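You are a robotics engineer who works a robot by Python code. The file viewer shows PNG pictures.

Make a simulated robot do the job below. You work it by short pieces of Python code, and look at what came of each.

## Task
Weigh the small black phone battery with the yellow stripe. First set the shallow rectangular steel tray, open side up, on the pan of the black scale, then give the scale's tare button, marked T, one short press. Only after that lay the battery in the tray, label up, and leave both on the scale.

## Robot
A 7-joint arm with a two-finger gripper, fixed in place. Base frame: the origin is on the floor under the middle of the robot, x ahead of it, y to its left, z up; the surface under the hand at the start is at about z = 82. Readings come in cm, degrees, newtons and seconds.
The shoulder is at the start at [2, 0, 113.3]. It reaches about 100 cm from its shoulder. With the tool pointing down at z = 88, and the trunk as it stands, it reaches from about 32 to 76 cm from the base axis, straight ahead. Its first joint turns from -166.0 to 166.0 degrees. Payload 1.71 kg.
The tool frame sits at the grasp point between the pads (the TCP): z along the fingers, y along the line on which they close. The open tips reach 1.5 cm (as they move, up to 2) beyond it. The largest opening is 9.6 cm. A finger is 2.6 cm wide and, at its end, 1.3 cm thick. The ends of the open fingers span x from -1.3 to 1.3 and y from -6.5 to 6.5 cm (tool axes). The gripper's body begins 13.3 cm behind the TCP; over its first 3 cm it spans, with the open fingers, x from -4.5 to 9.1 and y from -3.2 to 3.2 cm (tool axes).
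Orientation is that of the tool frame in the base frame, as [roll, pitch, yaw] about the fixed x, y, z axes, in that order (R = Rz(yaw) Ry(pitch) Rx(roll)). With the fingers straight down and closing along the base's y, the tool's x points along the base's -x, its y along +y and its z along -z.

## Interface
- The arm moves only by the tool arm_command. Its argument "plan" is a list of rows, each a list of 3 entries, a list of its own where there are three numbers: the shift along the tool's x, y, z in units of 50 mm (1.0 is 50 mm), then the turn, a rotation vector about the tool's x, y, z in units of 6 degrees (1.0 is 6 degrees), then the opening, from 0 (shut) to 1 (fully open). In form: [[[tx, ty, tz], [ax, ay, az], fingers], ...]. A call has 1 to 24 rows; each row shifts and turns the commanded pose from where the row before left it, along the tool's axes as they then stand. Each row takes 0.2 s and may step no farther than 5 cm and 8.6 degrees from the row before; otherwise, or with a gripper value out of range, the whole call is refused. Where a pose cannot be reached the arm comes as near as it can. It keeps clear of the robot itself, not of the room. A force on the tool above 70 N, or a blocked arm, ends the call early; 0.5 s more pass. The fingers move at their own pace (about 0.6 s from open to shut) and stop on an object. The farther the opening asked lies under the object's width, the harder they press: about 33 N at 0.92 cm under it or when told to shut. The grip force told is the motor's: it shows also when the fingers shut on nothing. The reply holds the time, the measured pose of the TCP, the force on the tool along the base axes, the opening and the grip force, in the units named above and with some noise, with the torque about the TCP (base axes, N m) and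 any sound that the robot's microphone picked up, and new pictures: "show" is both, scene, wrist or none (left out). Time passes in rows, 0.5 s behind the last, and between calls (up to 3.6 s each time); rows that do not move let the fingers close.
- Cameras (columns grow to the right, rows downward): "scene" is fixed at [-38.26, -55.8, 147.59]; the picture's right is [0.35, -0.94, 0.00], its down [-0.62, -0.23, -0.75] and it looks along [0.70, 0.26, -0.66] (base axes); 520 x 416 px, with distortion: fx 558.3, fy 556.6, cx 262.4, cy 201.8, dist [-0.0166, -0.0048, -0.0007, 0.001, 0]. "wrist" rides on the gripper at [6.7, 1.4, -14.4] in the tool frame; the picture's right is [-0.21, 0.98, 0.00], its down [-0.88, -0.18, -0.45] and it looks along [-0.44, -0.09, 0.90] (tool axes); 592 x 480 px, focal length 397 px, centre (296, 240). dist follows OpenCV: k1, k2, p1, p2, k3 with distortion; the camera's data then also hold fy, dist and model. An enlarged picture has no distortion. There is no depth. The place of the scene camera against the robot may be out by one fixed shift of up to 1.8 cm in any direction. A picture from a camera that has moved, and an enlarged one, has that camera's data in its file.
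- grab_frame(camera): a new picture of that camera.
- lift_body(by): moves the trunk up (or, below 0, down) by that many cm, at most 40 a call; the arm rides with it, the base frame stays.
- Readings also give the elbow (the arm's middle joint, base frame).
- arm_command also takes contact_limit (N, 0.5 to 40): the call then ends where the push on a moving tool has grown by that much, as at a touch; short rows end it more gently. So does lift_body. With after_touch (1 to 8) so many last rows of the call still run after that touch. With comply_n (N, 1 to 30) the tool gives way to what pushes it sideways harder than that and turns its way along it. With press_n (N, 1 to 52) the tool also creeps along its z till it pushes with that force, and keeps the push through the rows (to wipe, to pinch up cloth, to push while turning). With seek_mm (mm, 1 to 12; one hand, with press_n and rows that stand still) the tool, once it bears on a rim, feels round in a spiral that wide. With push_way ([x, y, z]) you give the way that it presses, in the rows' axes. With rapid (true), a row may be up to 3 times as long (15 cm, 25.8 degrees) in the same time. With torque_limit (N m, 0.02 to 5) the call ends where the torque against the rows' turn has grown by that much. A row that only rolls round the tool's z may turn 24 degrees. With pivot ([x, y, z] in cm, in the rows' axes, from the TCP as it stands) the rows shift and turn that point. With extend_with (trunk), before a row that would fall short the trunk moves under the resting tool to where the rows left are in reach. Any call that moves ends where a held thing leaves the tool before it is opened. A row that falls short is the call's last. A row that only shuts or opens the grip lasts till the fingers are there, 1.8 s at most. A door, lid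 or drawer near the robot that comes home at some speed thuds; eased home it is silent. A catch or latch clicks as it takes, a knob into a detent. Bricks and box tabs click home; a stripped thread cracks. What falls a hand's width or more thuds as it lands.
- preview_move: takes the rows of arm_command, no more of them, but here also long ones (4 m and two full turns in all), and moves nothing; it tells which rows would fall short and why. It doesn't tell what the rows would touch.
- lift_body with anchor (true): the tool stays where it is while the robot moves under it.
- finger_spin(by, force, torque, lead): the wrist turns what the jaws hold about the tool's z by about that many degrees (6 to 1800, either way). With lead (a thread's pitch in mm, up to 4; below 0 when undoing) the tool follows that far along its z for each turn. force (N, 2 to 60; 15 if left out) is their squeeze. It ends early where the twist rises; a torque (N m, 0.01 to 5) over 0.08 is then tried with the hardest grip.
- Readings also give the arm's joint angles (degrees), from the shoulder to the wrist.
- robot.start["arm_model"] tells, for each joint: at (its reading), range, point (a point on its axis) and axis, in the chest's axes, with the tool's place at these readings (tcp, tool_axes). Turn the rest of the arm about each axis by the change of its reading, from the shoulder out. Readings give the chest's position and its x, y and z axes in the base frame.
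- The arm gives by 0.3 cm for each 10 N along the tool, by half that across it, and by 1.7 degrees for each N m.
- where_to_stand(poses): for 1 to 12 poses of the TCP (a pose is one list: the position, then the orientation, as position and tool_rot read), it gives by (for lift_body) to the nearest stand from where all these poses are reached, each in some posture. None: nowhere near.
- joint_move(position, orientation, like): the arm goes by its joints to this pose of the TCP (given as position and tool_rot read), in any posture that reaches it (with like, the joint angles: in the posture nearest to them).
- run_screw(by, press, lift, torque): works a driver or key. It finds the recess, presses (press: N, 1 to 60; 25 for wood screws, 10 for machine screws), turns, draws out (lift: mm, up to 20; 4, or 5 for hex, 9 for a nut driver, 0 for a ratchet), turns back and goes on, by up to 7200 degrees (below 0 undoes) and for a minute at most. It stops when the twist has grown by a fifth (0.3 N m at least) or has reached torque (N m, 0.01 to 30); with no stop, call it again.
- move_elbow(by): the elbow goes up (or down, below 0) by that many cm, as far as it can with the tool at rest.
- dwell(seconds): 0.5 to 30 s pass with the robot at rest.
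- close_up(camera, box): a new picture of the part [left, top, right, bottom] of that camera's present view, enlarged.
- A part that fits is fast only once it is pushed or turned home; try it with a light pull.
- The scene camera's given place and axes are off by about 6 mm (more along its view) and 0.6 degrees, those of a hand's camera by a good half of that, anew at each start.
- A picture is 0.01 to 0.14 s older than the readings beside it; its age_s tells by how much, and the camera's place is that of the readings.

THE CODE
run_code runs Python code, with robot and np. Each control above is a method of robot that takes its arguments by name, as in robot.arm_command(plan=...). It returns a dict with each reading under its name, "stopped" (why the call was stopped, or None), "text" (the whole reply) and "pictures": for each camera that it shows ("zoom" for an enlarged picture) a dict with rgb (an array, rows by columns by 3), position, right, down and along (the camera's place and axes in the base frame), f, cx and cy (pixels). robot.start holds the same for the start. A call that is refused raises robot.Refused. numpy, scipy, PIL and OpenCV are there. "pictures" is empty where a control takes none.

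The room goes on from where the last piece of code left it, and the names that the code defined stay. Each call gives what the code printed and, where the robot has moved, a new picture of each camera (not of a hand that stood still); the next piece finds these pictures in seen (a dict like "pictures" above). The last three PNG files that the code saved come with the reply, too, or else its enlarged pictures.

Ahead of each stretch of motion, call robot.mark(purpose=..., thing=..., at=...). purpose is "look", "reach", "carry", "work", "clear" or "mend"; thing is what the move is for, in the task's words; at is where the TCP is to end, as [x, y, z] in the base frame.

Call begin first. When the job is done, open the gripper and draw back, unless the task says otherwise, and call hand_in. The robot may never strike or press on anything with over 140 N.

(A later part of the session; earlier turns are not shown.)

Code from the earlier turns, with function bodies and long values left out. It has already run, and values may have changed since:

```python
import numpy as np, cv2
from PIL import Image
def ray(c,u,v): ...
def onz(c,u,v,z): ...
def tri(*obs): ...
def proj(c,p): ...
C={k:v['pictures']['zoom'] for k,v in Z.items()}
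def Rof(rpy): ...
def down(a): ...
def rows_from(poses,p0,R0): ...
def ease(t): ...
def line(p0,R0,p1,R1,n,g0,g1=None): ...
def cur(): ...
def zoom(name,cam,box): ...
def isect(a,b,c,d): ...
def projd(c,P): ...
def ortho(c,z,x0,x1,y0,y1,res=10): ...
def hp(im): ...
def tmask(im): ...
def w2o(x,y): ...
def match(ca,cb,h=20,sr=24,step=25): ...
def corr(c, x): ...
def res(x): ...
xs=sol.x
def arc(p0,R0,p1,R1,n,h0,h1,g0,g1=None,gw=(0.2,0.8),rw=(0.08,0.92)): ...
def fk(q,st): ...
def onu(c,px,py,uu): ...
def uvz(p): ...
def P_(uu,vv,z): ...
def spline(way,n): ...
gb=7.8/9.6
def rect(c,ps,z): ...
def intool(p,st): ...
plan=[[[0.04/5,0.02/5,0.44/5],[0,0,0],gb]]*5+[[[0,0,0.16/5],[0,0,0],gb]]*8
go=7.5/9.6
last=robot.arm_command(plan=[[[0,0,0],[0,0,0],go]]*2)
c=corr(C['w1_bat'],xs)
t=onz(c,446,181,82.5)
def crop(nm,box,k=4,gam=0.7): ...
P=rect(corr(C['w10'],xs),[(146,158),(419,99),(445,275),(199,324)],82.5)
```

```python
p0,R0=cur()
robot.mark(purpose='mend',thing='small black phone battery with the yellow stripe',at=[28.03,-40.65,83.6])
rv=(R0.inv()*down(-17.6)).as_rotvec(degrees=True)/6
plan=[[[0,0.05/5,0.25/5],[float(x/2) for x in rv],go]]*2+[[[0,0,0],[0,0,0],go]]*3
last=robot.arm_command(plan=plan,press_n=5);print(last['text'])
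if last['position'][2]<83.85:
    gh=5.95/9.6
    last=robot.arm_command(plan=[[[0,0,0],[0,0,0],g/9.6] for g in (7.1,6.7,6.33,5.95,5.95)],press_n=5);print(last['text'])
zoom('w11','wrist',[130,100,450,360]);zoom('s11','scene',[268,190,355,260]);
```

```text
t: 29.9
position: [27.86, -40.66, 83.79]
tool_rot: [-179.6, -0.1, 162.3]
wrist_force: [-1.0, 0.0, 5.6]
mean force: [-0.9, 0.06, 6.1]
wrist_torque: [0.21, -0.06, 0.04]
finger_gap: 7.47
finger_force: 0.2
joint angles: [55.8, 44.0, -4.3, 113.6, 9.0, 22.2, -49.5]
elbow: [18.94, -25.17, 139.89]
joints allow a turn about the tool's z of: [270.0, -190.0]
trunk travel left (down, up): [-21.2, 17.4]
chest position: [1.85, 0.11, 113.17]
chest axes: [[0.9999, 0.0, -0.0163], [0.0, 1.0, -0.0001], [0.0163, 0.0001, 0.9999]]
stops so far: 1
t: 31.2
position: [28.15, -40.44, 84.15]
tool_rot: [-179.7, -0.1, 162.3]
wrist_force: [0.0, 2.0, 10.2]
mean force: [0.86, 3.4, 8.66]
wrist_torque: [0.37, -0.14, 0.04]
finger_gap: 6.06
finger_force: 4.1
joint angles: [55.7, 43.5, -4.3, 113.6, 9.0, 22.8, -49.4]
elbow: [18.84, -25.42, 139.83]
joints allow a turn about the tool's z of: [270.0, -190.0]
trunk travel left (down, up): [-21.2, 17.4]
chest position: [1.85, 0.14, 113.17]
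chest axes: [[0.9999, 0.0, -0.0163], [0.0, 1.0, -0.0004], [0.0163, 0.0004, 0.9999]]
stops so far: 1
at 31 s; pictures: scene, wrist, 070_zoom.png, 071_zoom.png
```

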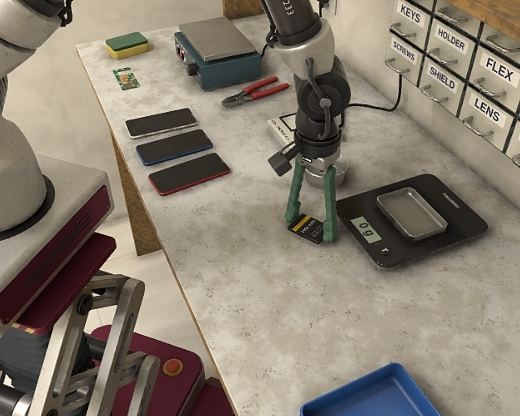

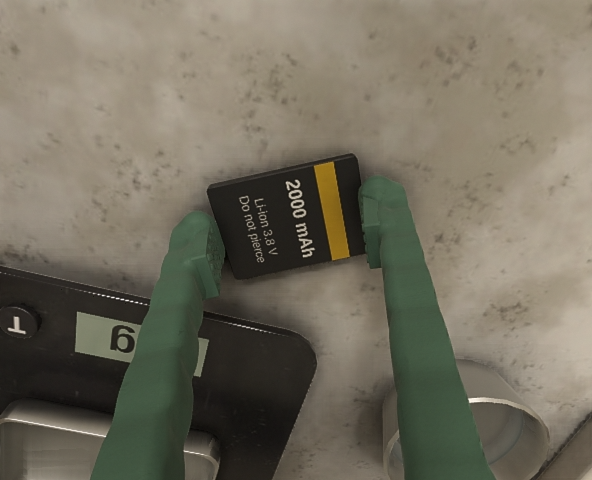

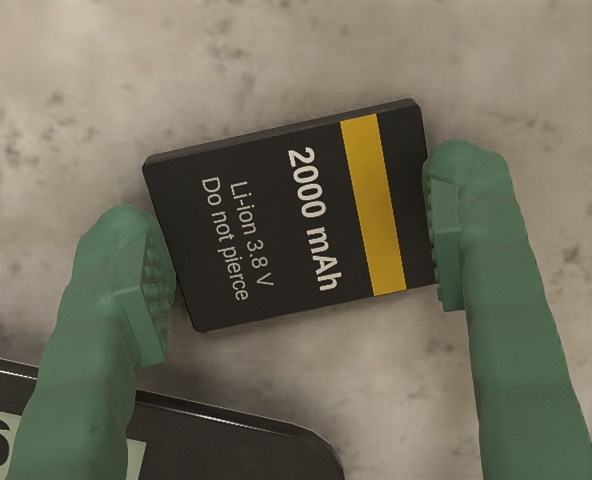

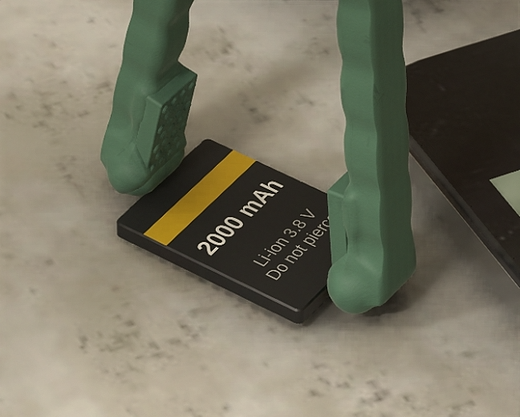

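```python
Rt=Rof(robot.start['tool_rot']);pt=np.array(robot.start['position'])
def toolcam(nm):
    c=dict(C[nm]);b=corr(C['w_bat'],xs)
    c['position']=Rt.inv().apply(b['position']-pt)
    for k in ('right','down','along'): c[k]=Rt.inv().apply(b[k])
    return c
def onx(c,px,py,x):
    o,d=ray(c,px,py);return o+d*(x-o[0])/d[0]
for nm,g,ps in (('w1_fl',9.6,[(317,232),(319,111)]),('w10',7.47,[(107,293)]),('w11',6.06,[(138,286)]),('w9',5.81,[(143,284)]),('w5_T',0,[(211,350),(244,226)]),('w1_fr',9.6,[(178,250),(189,126)]),('w5_T',0,[(323,320),(302,213)])):
    print(nm,g,[onx(toolcam(nm),*p,1.0) for p in ps])
print('rear',onx(toolcam('w1_fl'),386,408,-1.0),onx(toolcam('w1_fr'),196,449,-1.0))
zoom('w11r','wrist',[320,165,420,246]);zoom('w11l','wrist',[165,200,265,281])
Image.fromarray(np.vstack([np.hstack([crop('s11',(80,60,230,220)),crop('s11',(275,175,425,335))]),np.hstack([cv2.resize(crop('w11l',(0,0,592,480),1),(600,486)),cv2.resize(crop('w11r',(0,0,592,480),1),(600,486))])])).save('a.png')
```

```text
w1_fl 9.6 [array([ 1.  , -4.2 , -2.62]), array([ 1.  , -4.92, -0.14])]
w10 7.47 [array([ 1.  , -3.53, -2.42])]
w11 6.06 [array([ 1.  , -2.94, -2.37])]
w9 5.81 [array([ 1.  , -2.85, -2.33])]
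w5_T 0 [array([ 1.  , -0.63, -2.43]), array([ 1.  , -0.44,  0.08])]
w1_fr 9.6 [array([ 1.  ,  3.9 , -2.58]), array([ 1.  ,  4.6 , -0.21])]
w5_T 0 [array([ 1.  ,  0.29, -2.27]), array([1.  , 0.11, 0.11])]
rear [-1.   -4.45 -2.14] [-1.    3.99 -2.17]
at 31 s; pictures: a.png
```

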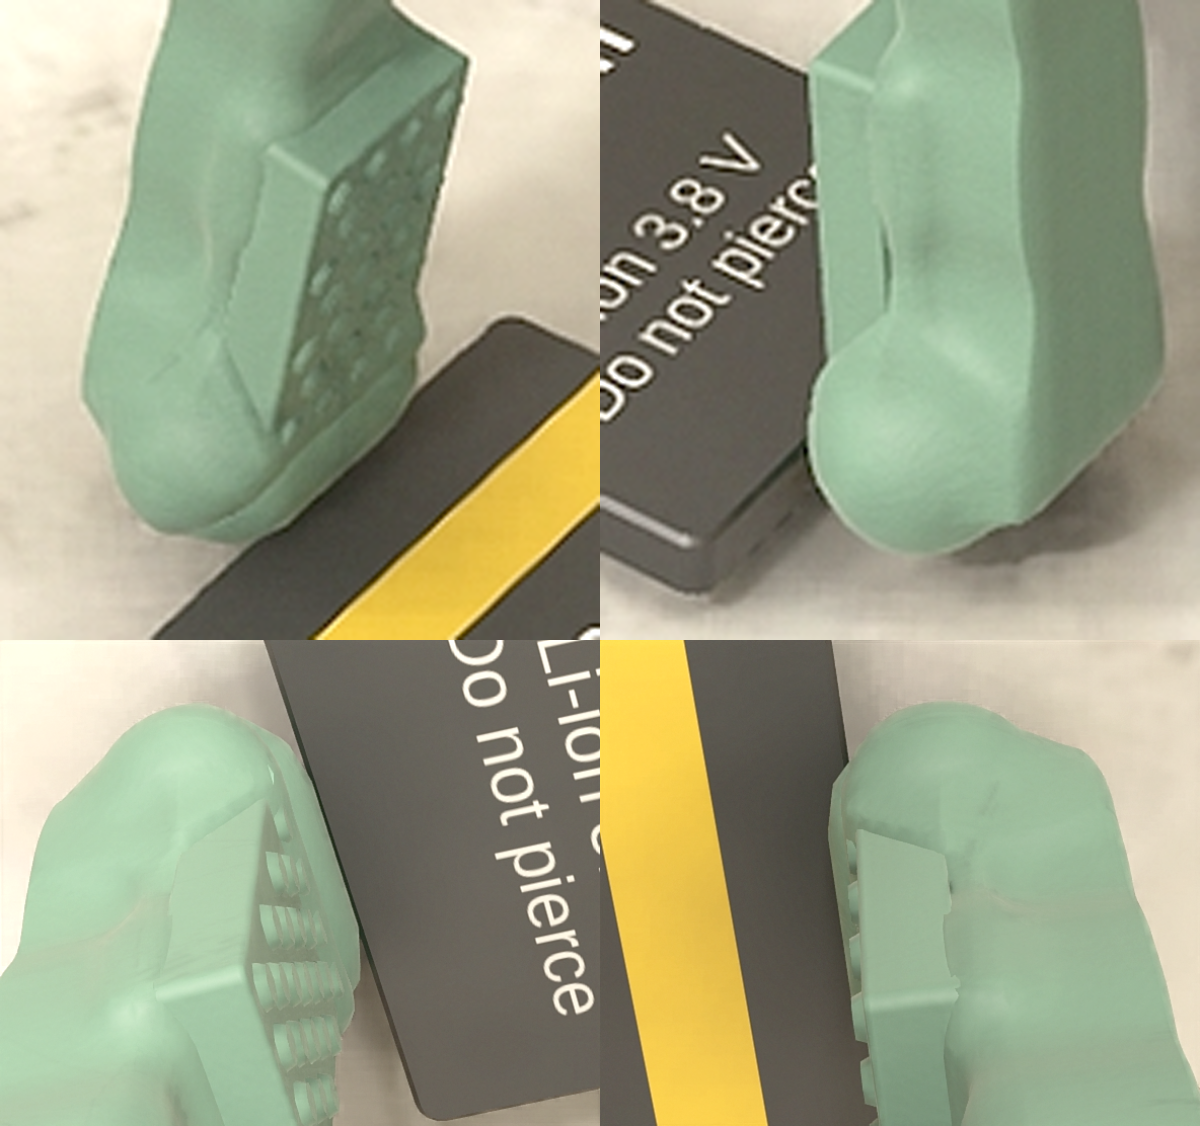

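```python
robot.mark(purpose='mend',thing='small black phone battery with the yellow stripe',at=[28.08,-40.55,83.85])
go=6.8/9.6
last=robot.arm_command(plan=[[[0,0,0],[0,0,0],go]]*2);print(last['text'])
zoom('w12','wrist',[130,100,450,360]);zoom('s12','scene',[268,190,355,260]);
```

```text
t: 32.9
position: [28.16, -40.51, 84.28]
tool_rot: [-179.7, -0.3, 162.3]
wrist_force: [-0.9, -0.2, 0.2]
mean force: [0.09, -0.39, 0.29]
wrist_torque: [-0.03, 0.02, -0.02]
finger_gap: 6.85
finger_force: 0.1
joint angles: [55.3, 43.2, -4.5, 113.6, 8.9, 23.0, -49.1]
elbow: [18.84, -25.27, 140.08]
joints allow a turn about the tool's z of: [270.0, -190.0]
trunk travel left (down, up): [-21.2, 17.4]
chest position: [1.88, 0.09, 113.17]
chest axes: [[0.9999, 0.0, -0.0166], [0.0, 1.0, 0.0], [0.0166, 0.0, 0.9999]]
stops so far: 1
at 33 s; pictures: scene, wrist, 076_zoom.png, 077_zoom.png
```

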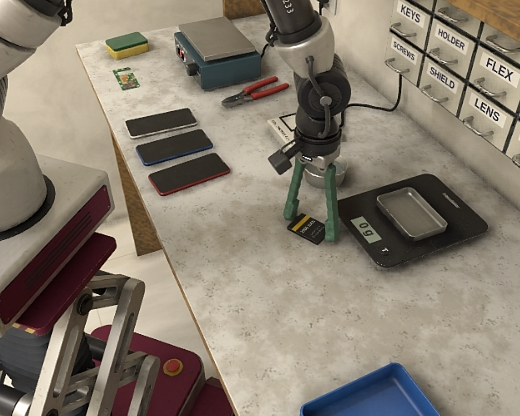

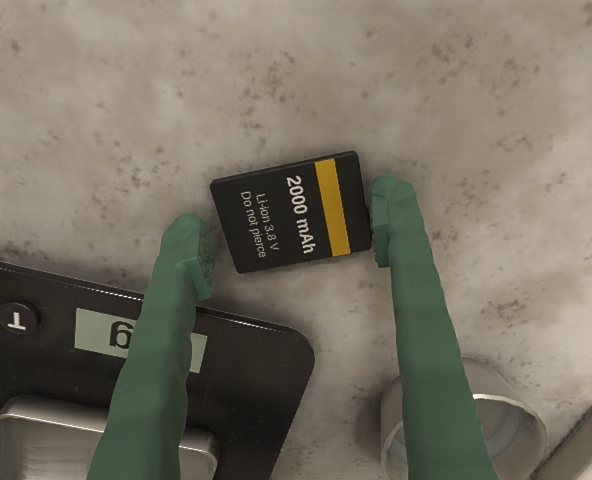

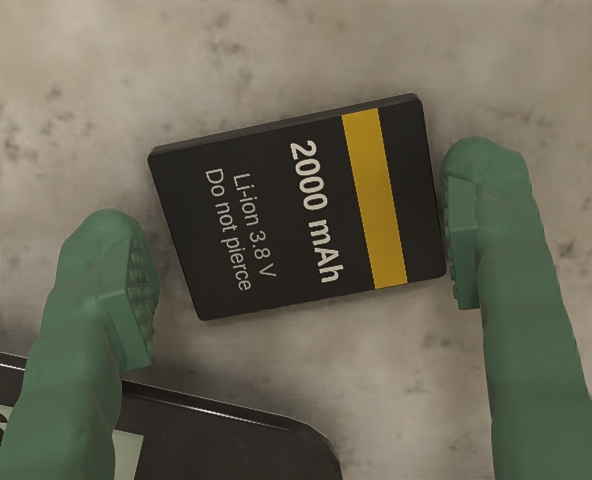

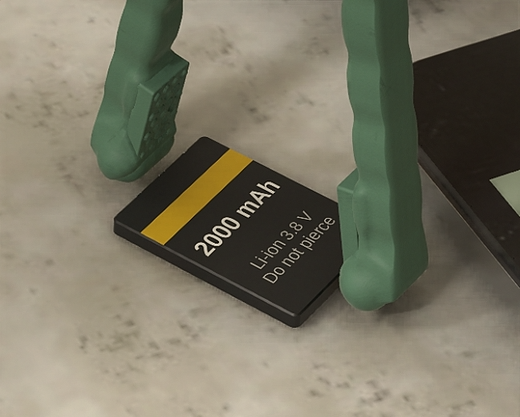

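```python
robot.mark(purpose='mend',thing='small black phone battery with the yellow stripe',at=[28.18,-40.38,83.8])
plan=[[[0.0,0.12/5,0.2/5],[-0.5/6,0,0],go],[[0,0,0.2/5],[0,0,0],go],[[0,0,0.13/5],[0,0,0],go]]+[[[0,0,0],[0,0,0],go]]*3
last=robot.arm_command(plan=plan);print(last['text'])
zoom('w13','wrist',[130,100,450,360]);zoom('s13','scene',[268,190,355,260]);
```

```text
t: 34.2
position: [27.99, -40.42, 83.84]
tool_rot: [-179.9, -0.1, 162.3]
wrist_force: [0.7, 2.4, 10.4]
mean force: [0.53, 2.01, 11.05]
wrist_torque: [0.16, -0.04, 0.01]
finger_gap: 6.85
finger_force: 0.4
joint angles: [56.0, 44.0, -4.0, 113.5, 9.0, 22.5, -49.5]
elbow: [18.84, -25.58, 139.57]
joints allow a turn about the tool's z of: [270.0, -190.0]
trunk travel left (down, up): [-21.2, 17.4]
chest position: [1.82, -0.04, 113.15]
chest axes: [[0.9999, 0.0, -0.0163], [0.0, 1.0, -0.0005], [0.0163, 0.0005, 0.9999]]
stops so far: 1
at 34 s; pictures: scene, wrist, 080_zoom.png, 081_zoom.png
```

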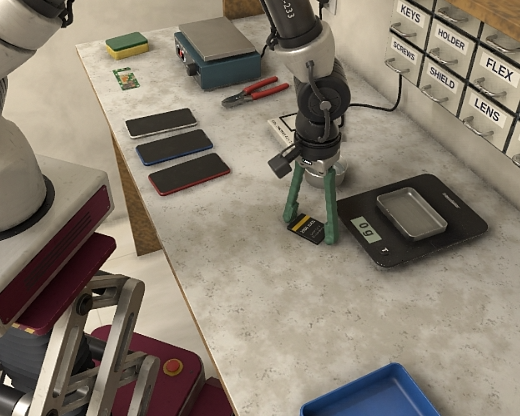

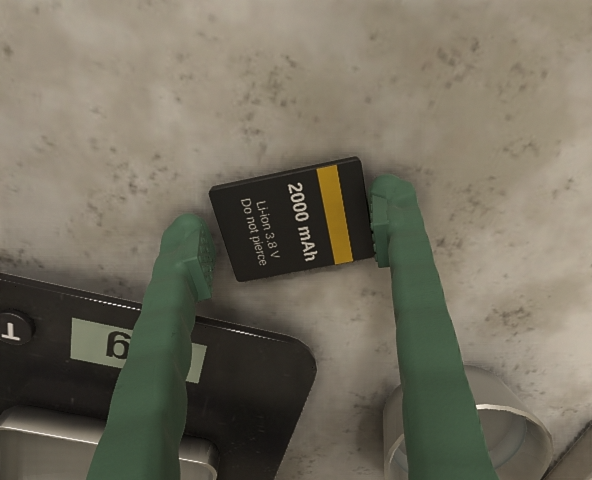

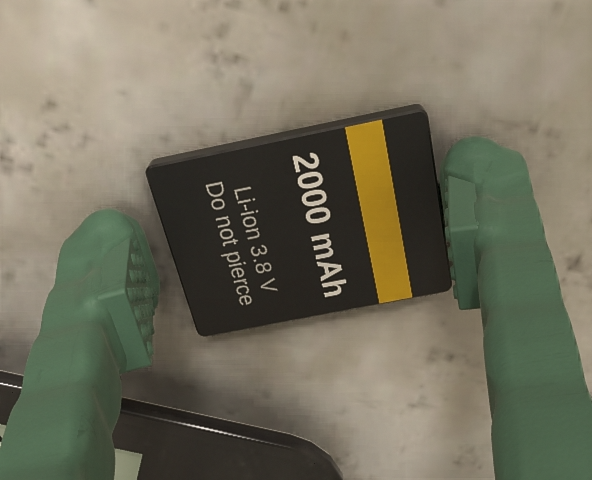

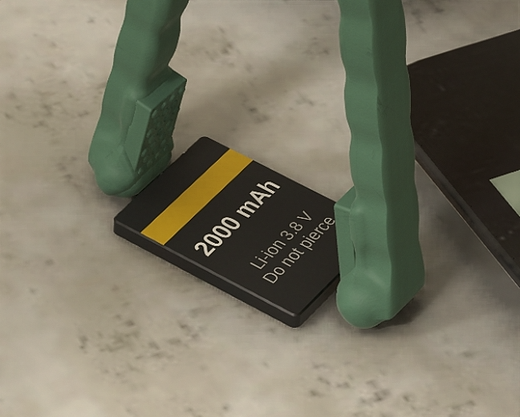

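```python
plan=[[[0,0,-0.14/5],[0,0,0],go],[[0,0,-0.13/5],[0,0,0],go]]+[[[0,0,0],[0,0,0],6.45/9.6]]*3
last=robot.arm_command(plan=plan);print(last['text'])
zoom('w14','wrist',[130,100,450,360]);zoom('s14','scene',[268,190,355,260]);
```

```text
t: 35.5
position: [28.1, -40.44, 83.79]
tool_rot: [180.0, -0.1, 162.3]
wrist_force: [-0.1, -0.2, 8.2]
mean force: [-0.44, 0.7, 7.57]
wrist_torque: [0.21, -0.02, 0.0]
finger_gap: 6.43
finger_force: 0.2
joint angles: [56.2, 43.9, -3.9, 113.3, 9.1, 22.8, -49.5]
elbow: [18.84, -25.58, 139.57]
joints allow a turn about the tool's z of: [270.0, -190.0]
trunk travel left (down, up): [-21.2, 17.4]
chest position: [1.82, -0.06, 113.15]
chest axes: [[0.9999, 0.0, -0.0163], [0.0, 1.0, -0.0003], [0.0163, 0.0003, 0.9999]]
stops so far: 1
at 36 s; pictures: scene, wrist, 084_zoom.png, 085_zoom.png
```

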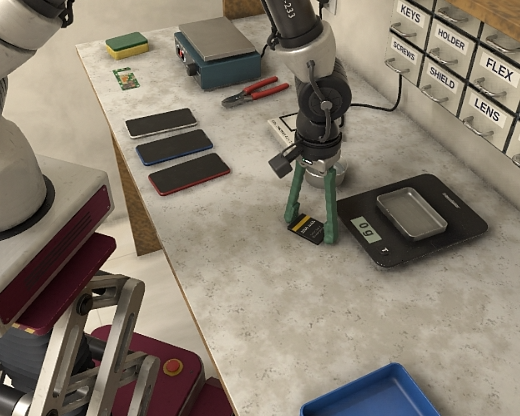

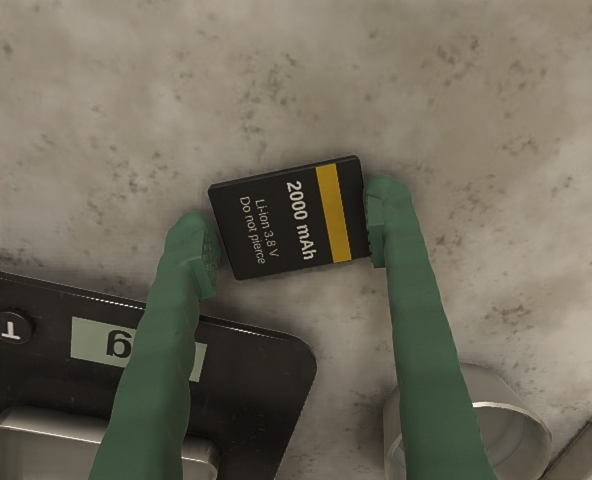

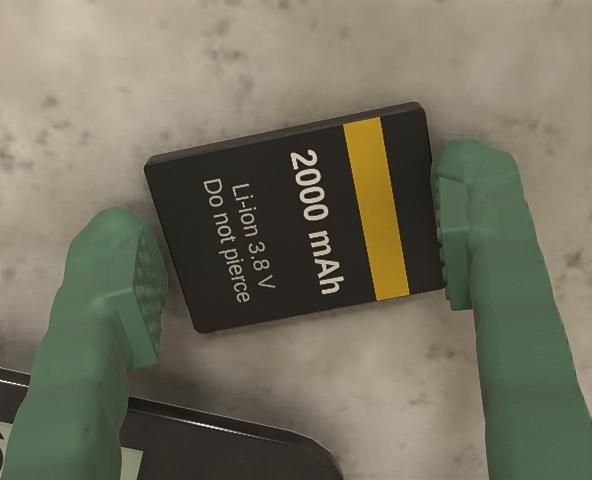

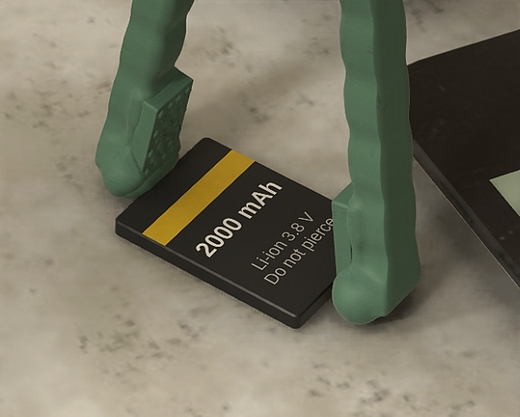

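```python
gh=6.1/9.6
last=robot.arm_command(plan=[[[0,0,0],[0,0,0],gh]]*3);print(last['text'])
zoom('w15','wrist',[130,100,450,360]);zoom('s15','scene',[268,190,355,260]);
```

```text
t: 36.3
position: [28.09, -40.51, 84.02]
tool_rot: [179.8, -0.2, 162.3]
wrist_force: [0.1, 2.1, 13.5]
mean force: [0.27, 0.88, 9.85]
wrist_torque: [0.41, -0.15, 0.02]
finger_gap: 6.15
finger_force: 2.8
joint angles: [56.2, 43.7, -3.8, 113.3, 9.1, 23.1, -49.6]
elbow: [18.73, -25.47, 139.6]
joints allow a turn about the tool's z of: [270.0, -190.0]
trunk travel left (down, up): [-21.2, 17.4]
chest position: [1.81, -0.04, 113.15]
chest axes: [[0.9999, 0.0, -0.0162], [0.0, 1.0, -0.0006], [0.0162, 0.0006, 0.9999]]
stops so far: 1
at 36 s; pictures: scene, wrist, 088_zoom.png, 089_zoom.png
```

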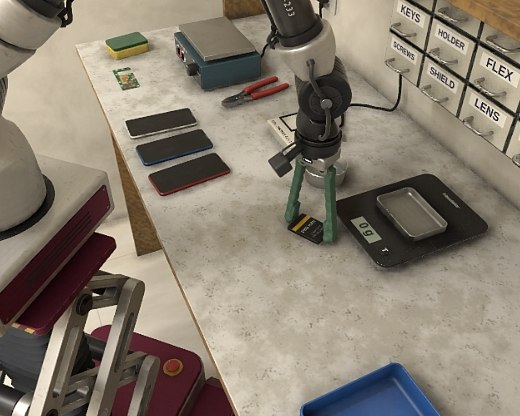

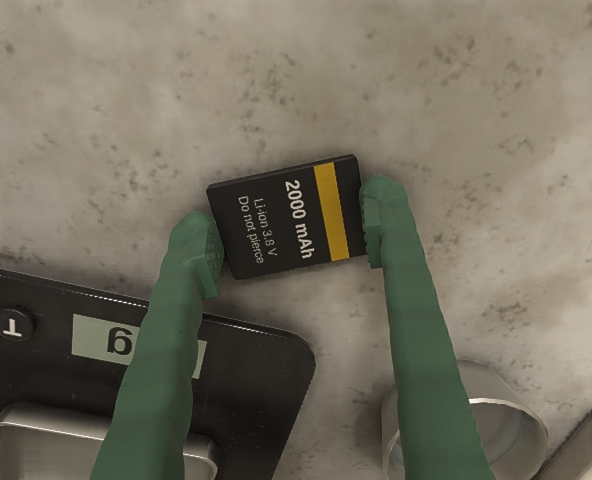

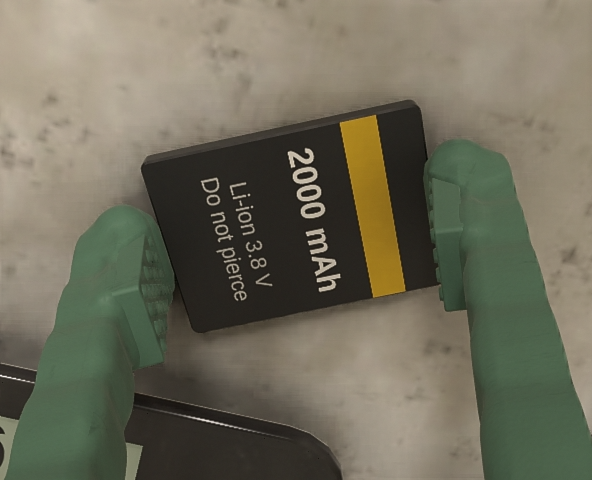

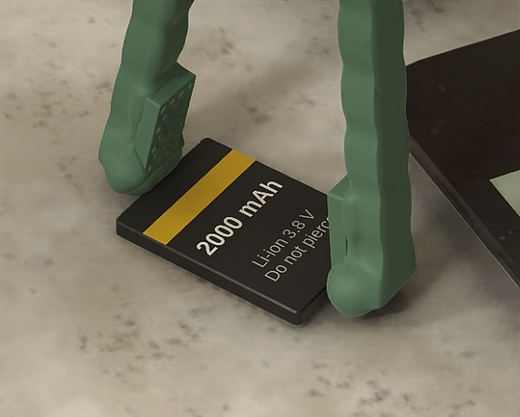

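```python
robot.mark(purpose='carry',thing='small black phone battery with the yellow stripe',at=[28.1,-40.5,84.7])
last=robot.arm_command(plan=[[[0,0,-0.3/5],[0,0,0],gh]]*3);print(last['text'])
zoom('w16','wrist',[130,100,450,360]);zoom('s16','scene',[268,190,355,260]);
```

```text
t: 37.3
position: [27.96, -40.44, 84.48]
tool_rot: [-179.8, -0.2, 162.4]
wrist_force: [0.4, 0.5, -0.2]
wrist_torque: [0.01, 0.0, -0.02]
finger_gap: 6.02
finger_force: 0.1
joint angles: [55.6, 42.9, -4.4, 113.9, 8.8, 23.0, -49.2]
elbow: [18.89, -24.93, 139.97]
joints allow a turn about the tool's z of: [270.0, -190.0]
trunk travel left (down, up): [-21.2, 17.4]
chest position: [1.84, -0.09, 113.14]
chest axes: [[0.9999, 0.0, -0.0165], [0.0, 1.0, 0.0], [0.0165, 0.0, 0.9999]]
stops so far: 1
at 37 s; pictures: scene, wrist, 092_zoom.png, 093_zoom.png
```

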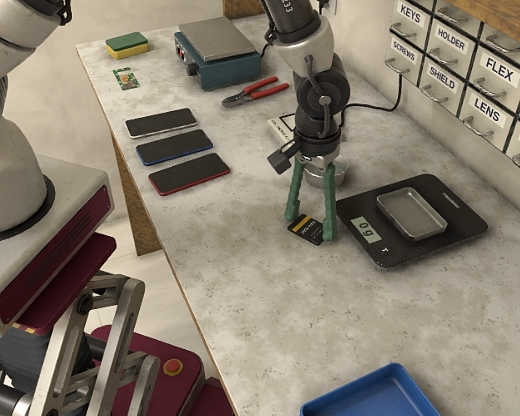

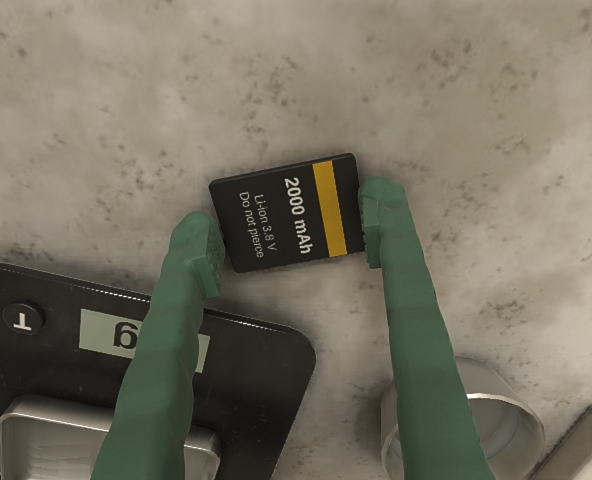

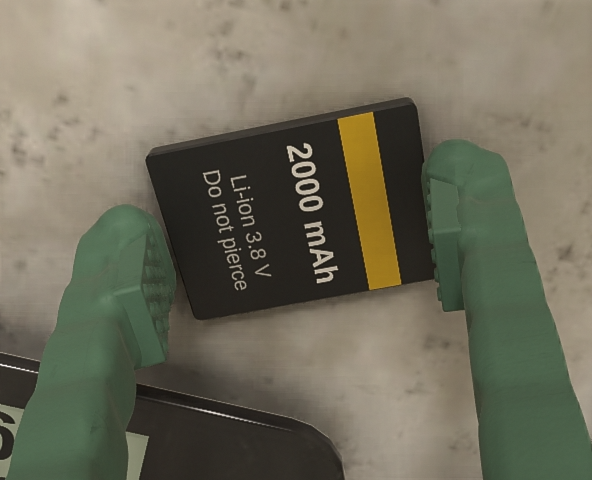

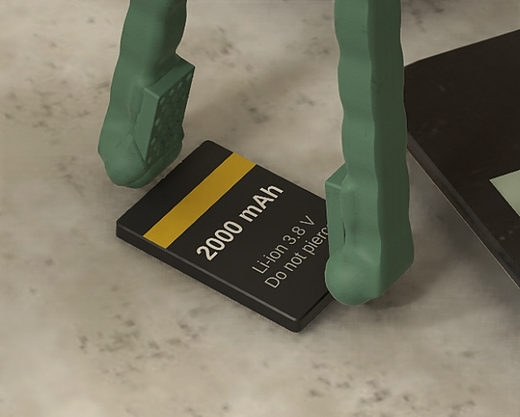

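```python
rows=[]
for nm in ('13','14','15','11','9'):
    rows.append(np.vstack([crop('w'+nm,(120,200,220,345),4),crop('w'+nm,(390,130,490,275),4)]))
Image.fromarray(np.hstack(rows)).save('a.png')
rows=[]
for nm in ('13','14','15','11','9'):
    rows.append(np.vstack([crop('s'+nm,(90,120,190,245),4),crop('s'+nm,(280,220,380,345),4)]))
Image.fromarray(np.hstack(rows)).save('b.png')
```

```text
at 37 s; pictures: a.png, b.png
```

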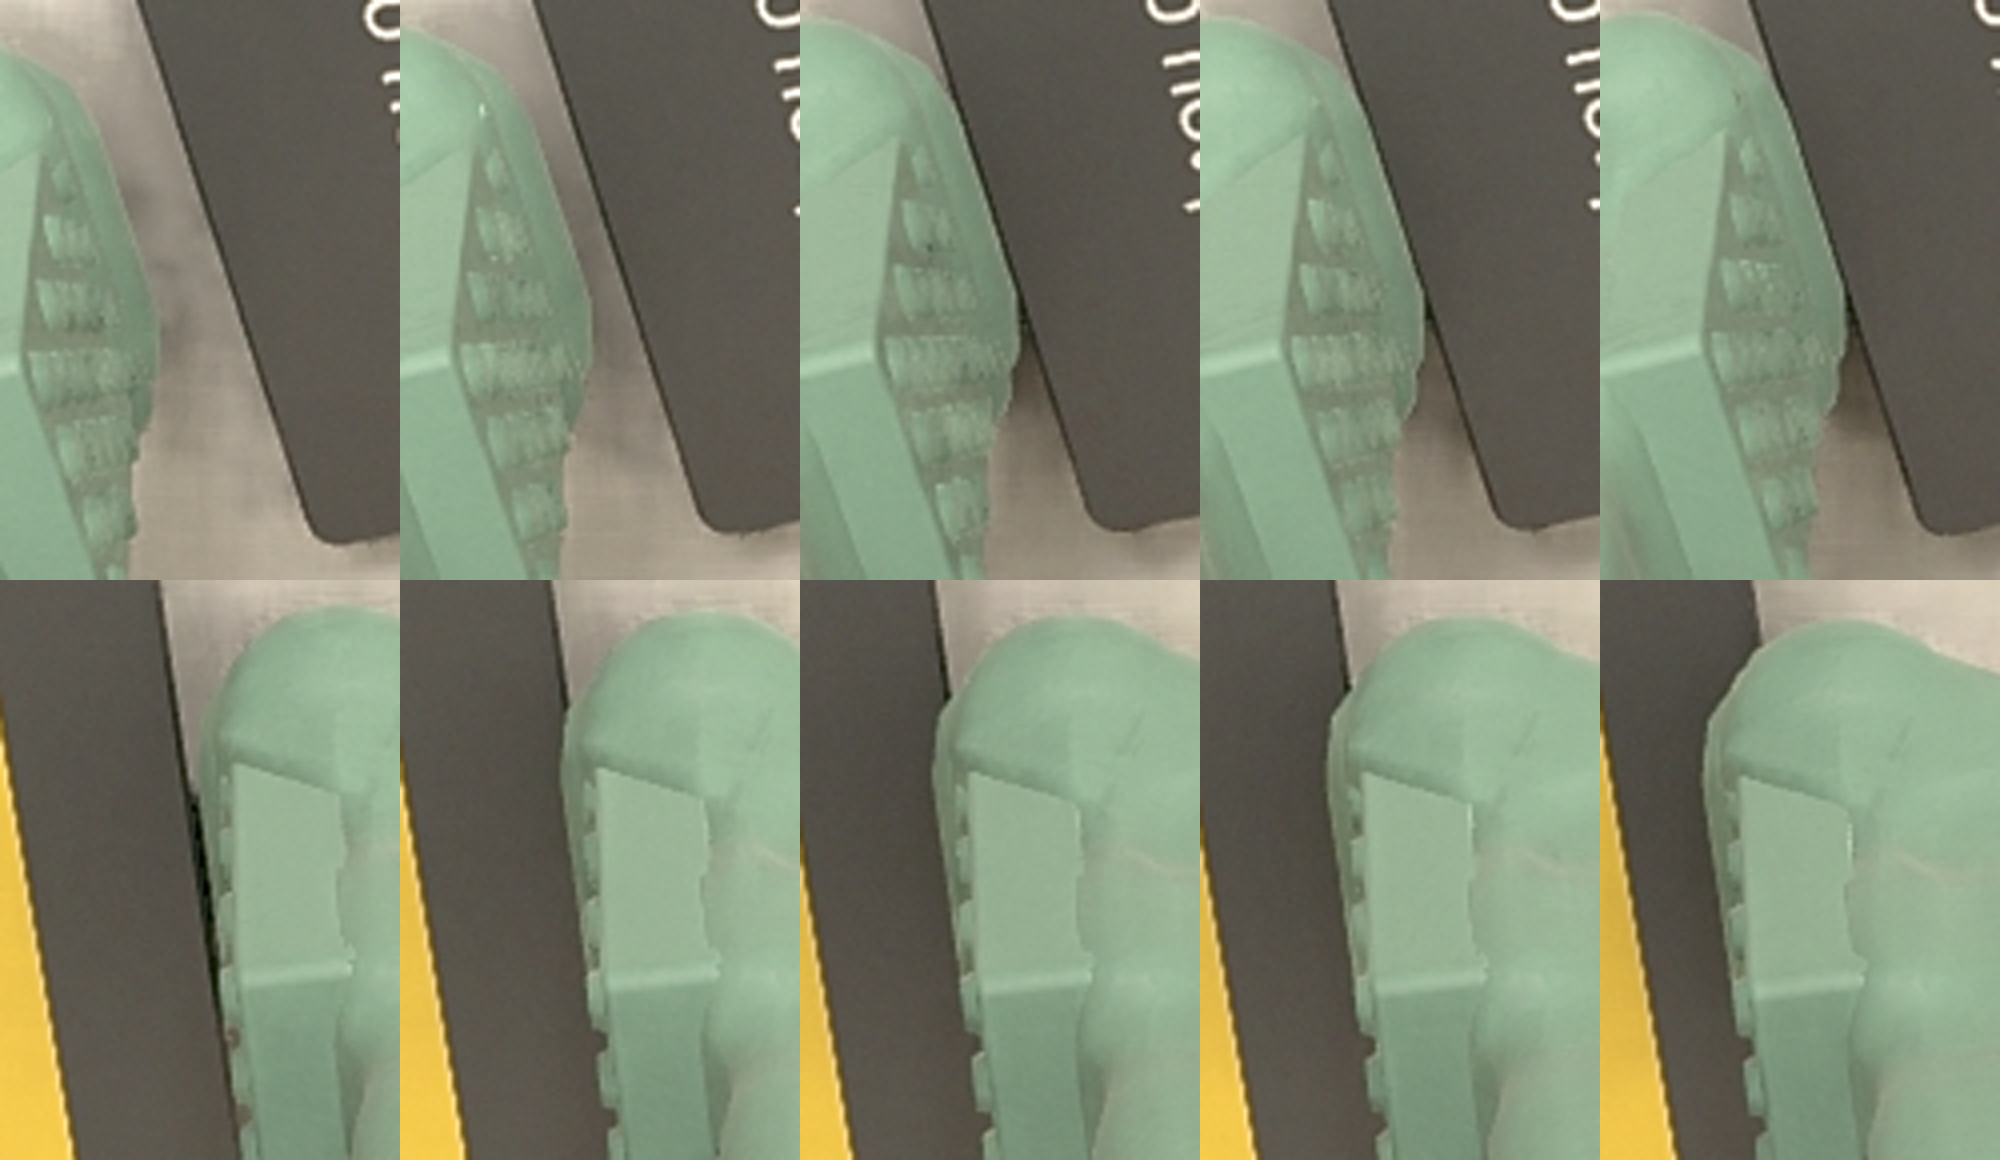

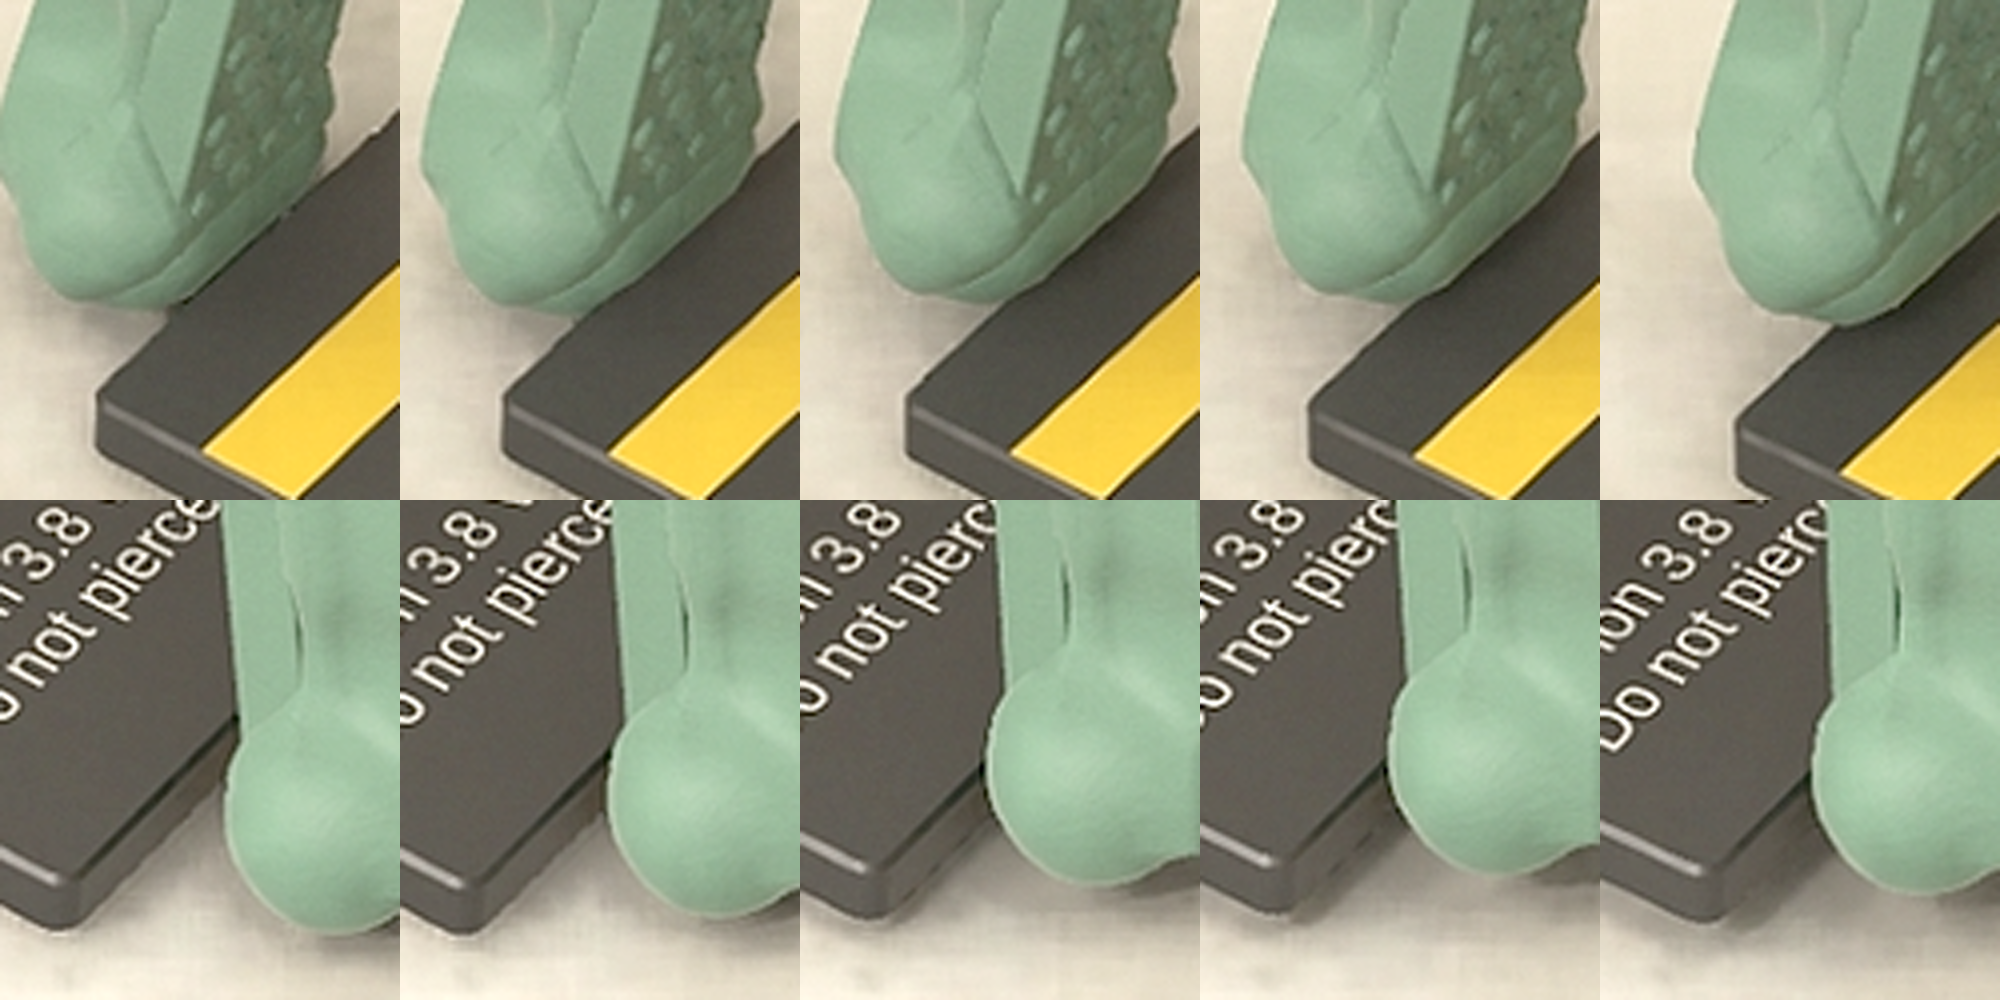

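```python
P=rect(corr(C['w16'],xs),[(145,156),(415,102),(439,277),(196,322)],82.47);print('bat in tool',intool(P.mean(0),last))
bc=P.mean(0)+Rof(last['tool_rot']).apply([0,0.15,0])
p0,R0=cur();go=5.3/9.6
poses=[]
n=14
for i in range(1,n+1):
    t=i/n
    s=float(np.clip((i-1)/(n-1),0,1));s=0.62*s+0.38*ease(s)
    z=p0[2]+(84.9-p0[2])*t+0.9*np.sin(np.pi*t)**0.7 if i<n else 84.9
    poses.append(([p0[0]+(bc[0]-p0[0])*t,p0[1]+(bc[1]-p0[1])*t,z],down(-17.6-90*s),gh+(go-gh)*(t>0.4)))
plan=rows_from(poses,p0,R0);print(max(np.linalg.norm(r[1]) for r in plan)*6)
pv=robot.preview_move(plan=plan)['text'];print(pv)
if 'every row' in pv:
    robot.mark(purpose='mend',thing='small black phone battery with the yellow stripe',at=[float(bc[0]),float(bc[1]),83.9])
    last=robot.arm_command(plan=plan);print(last['text'])
    zoom('w17','wrist',[130,80,450,340]);zoom('s17','scene',[268,190,355,260]);
```

```text
[ 27.89 -40.65  82.47] [6.37, 4.56, 6.38, 4.61] [71.9, -18.3, -107.7, 161.5]
bat in tool [-0.   -0.22  2.01]
8.414662157039743
every row is in reach
t: 40.5
position: [28.07, -40.55, 84.82]
tool_rot: [-179.8, 0.1, 72.1]
wrist_force: [-0.3, 0.1, 0.5]
wrist_torque: [0.0, -0.01, -0.02]
finger_gap: 5.27
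finger_force: 0.0
joint angles: [40.2, 45.4, -24.9, 113.5, 39.4, 29.3, 14.2]
elbow: [24.77, -21.32, 138.81]
joints allow a turn about the tool's z of: [180.0, -280.0]
trunk travel left (down, up): [-21.2, 17.4]
chest position: [1.83, -0.01, 113.11]
chest axes: [[0.9999, 0.0, -0.0167], [0.0, 1.0, 0.0001], [0.0167, -0.0001, 0.9999]]
stops so far: 1
at 41 s; pictures: scene, wrist, 097_zoom.png, 098_zoom.png
```

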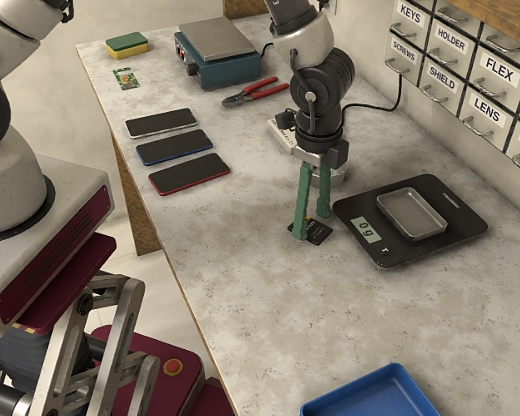

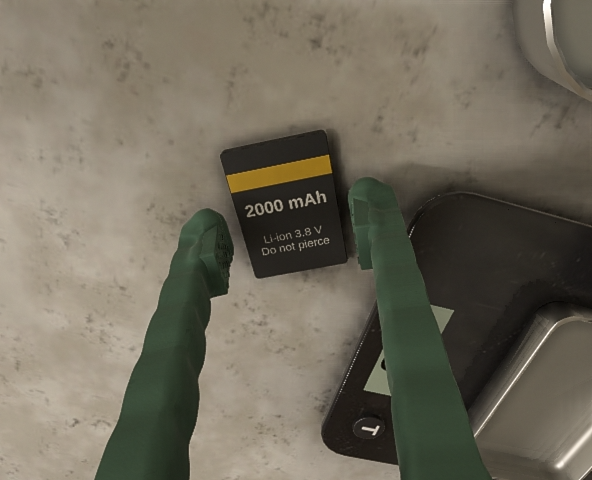

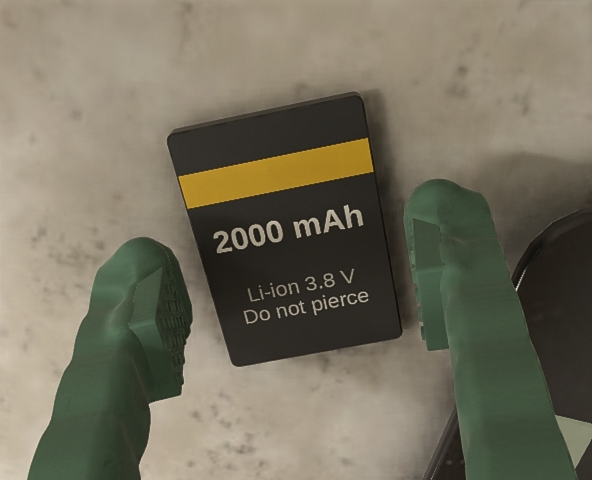

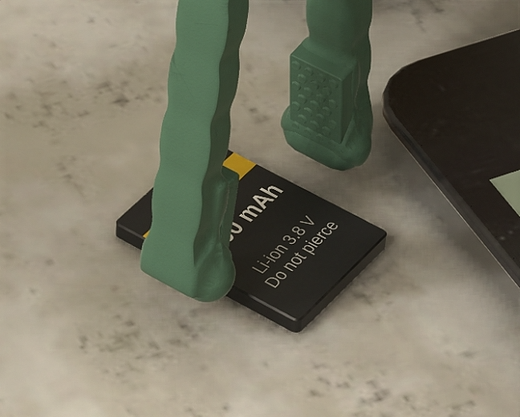

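```python
P=rect(corr(C['w17'],xs),[(165,134),(362,95),(403,337),(233,368)],82.47);bt=intool(P.mean(0),last);print('bat in tool',bt)
dx=float(np.clip(bt[0],-0.3,0.3));dy=float(np.clip(bt[1]+0.17,-0.3,0.3))
plan=[[[dx/5,dy/5,0.35/5],[-0.3/6,0,0],go],[[0,0,0.35/5],[0,0,0],go],[[0,0,0.25/5],[0,0,0],go]]+[[[0,0,0],[0,0,0],go]]*3
last=robot.arm_command(plan=plan);print(last['text'])
zoom('w18','wrist',[130,80,450,340]);zoom('s18','scene',[268,190,355,260]);
```

```text
[ 27.92 -40.31  82.47] [4.58, 6.36, 4.59, 6.43] [-18.7, -108.2, 162.1, 71.7]
bat in tool [ 0.19 -0.21  2.35]
t: 41.8
position: [28.01, -40.37, 83.96]
tool_rot: [179.6, 0.3, 72.3]
wrist_force: [-0.5, -0.5, 0.8]
mean force: [-0.03, 0.06, 1.22]
wrist_torque: [0.01, 0.05, 0.0]
finger_gap: 5.27
finger_force: 0.1
joint angles: [41.4, 46.0, -23.1, 114.2, 40.6, 27.1, 12.7]
elbow: [24.57, -21.9, 138.89]
joints allow a turn about the tool's z of: [180.0, -280.0]
trunk travel left (down, up): [-21.2, 17.4]
chest position: [1.83, -0.0, 113.11]
chest axes: [[0.9999, 0.0, -0.0166], [0.0, 1.0, 0.0], [0.0166, 0.0, 0.9999]]
stops so far: 1
at 42 s; pictures: scene, wrist, 101_zoom.png, 102_zoom.png
```

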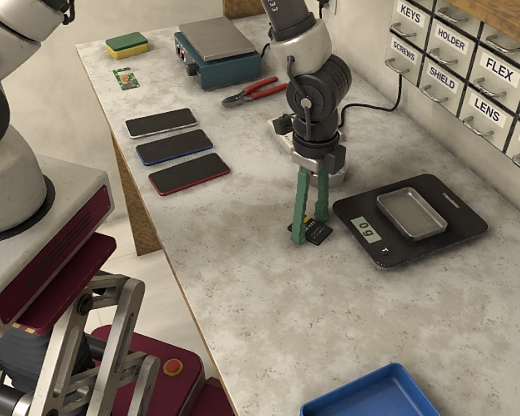

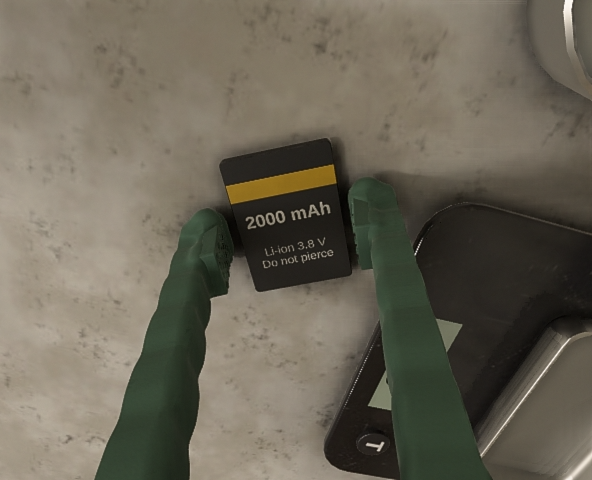

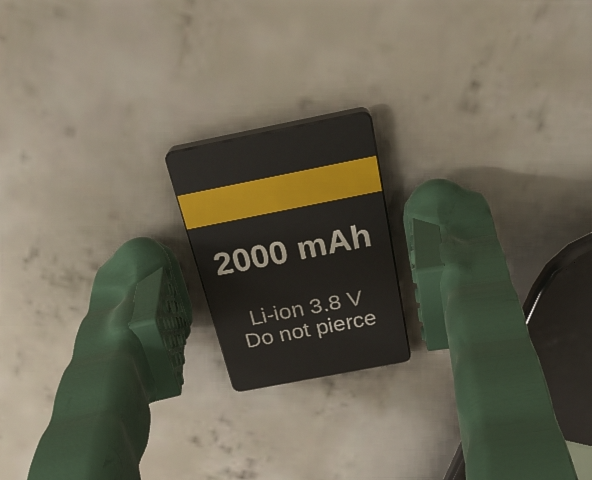

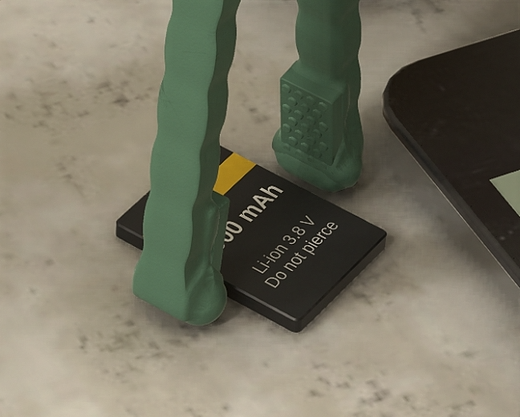

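```python
gh=3.9/9.6
last=robot.arm_command(plan=[[[0,0,0.04/5],[0,0,0],4.9/9.6],[[0,0,0],[0,0,0],4.5/9.6],[[0,0,0],[0,0,0],gh],[[0,0,0],[0,0,0],gh],[[0,0,0],[0,0,0],gh]]);print(last['text'])
zoom('w19','wrist',[130,80,450,340]);zoom('s19','scene',[268,190,355,260]);
```

```text
t: 43.0
position: [28.06, -40.44, 84.4]
tool_rot: [179.2, 0.3, 72.3]
wrist_force: [0.9, 1.4, 13.7]
mean force: [-1.12, 1.05, 9.58]
wrist_torque: [-0.08, -0.39, 0.01]
finger_gap: 3.97
finger_force: 2.4
joint angles: [41.6, 45.4, -23.2, 114.3, 40.6, 27.3, 12.5]
elbow: [24.43, -21.57, 138.76]
joints allow a turn about the tool's z of: [180.0, -280.0]
trunk travel left (down, up): [-21.2, 17.4]
chest position: [1.91, 0.04, 113.25]
chest axes: [[0.9999, 0.0, -0.0162], [0.0, 1.0, -0.0007], [0.0162, 0.0007, 0.9999]]
stops so far: 1
at 43 s; pictures: scene, wrist, 105_zoom.png, 106_zoom.png
```

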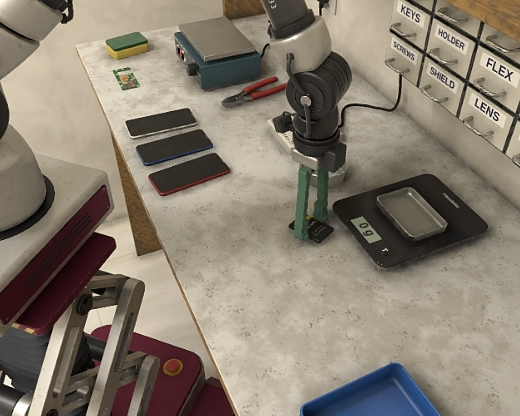

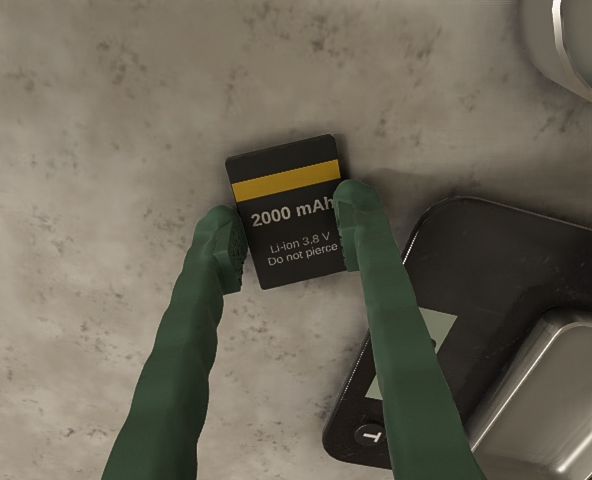

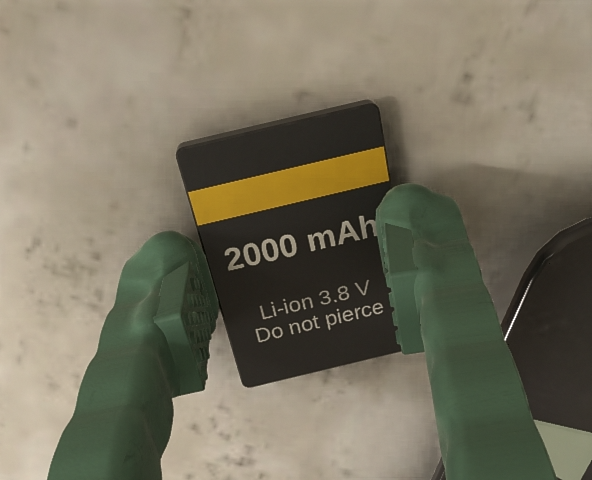

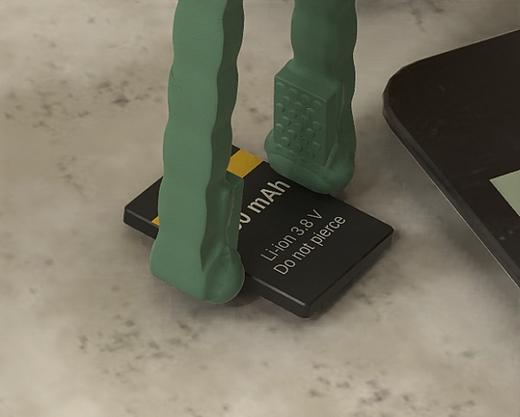

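```python
for i in range(2):
    last=robot.dwell(seconds=0.5);print({k:last[k] for k in ('t','position','tool_rot','mean force','wrist_torque','finger_gap','finger_force')})
zoom('w20l','wrist',[180,195,280,276]);zoom('w20r','wrist',[300,170,400,251]);zoom('s20','scene',[268,190,355,260]);
try:
    import mujoco;print(mujoco.__version__)
except Exception as e: print('no physics package for a model of my own')
```

```text
{'t': 43.5, 'position': [28.05, -40.46, 84.4], 'tool_rot': [179.0, 0.1, 72.4], 'mean force': [0.12, 1.37, 12.76], 'wrist_torque': [-0.06, -0.32, 0.0], 'finger_gap': 3.97, 'finger_force': 3.2}
{'t': 44.0, 'position': [28.04, -40.46, 84.4], 'tool_rot': [179.0, 0.1, 72.4], 'mean force': [-0.32, 1.79, 13.09], 'wrist_torque': [-0.09, -0.34, 0.0], 'finger_gap': 3.97, 'finger_force': 2.1}
3.10.0
at 44 s; pictures: scene, wrist, 110_zoom.png, 111_zoom.png, 112_zoom.png
```

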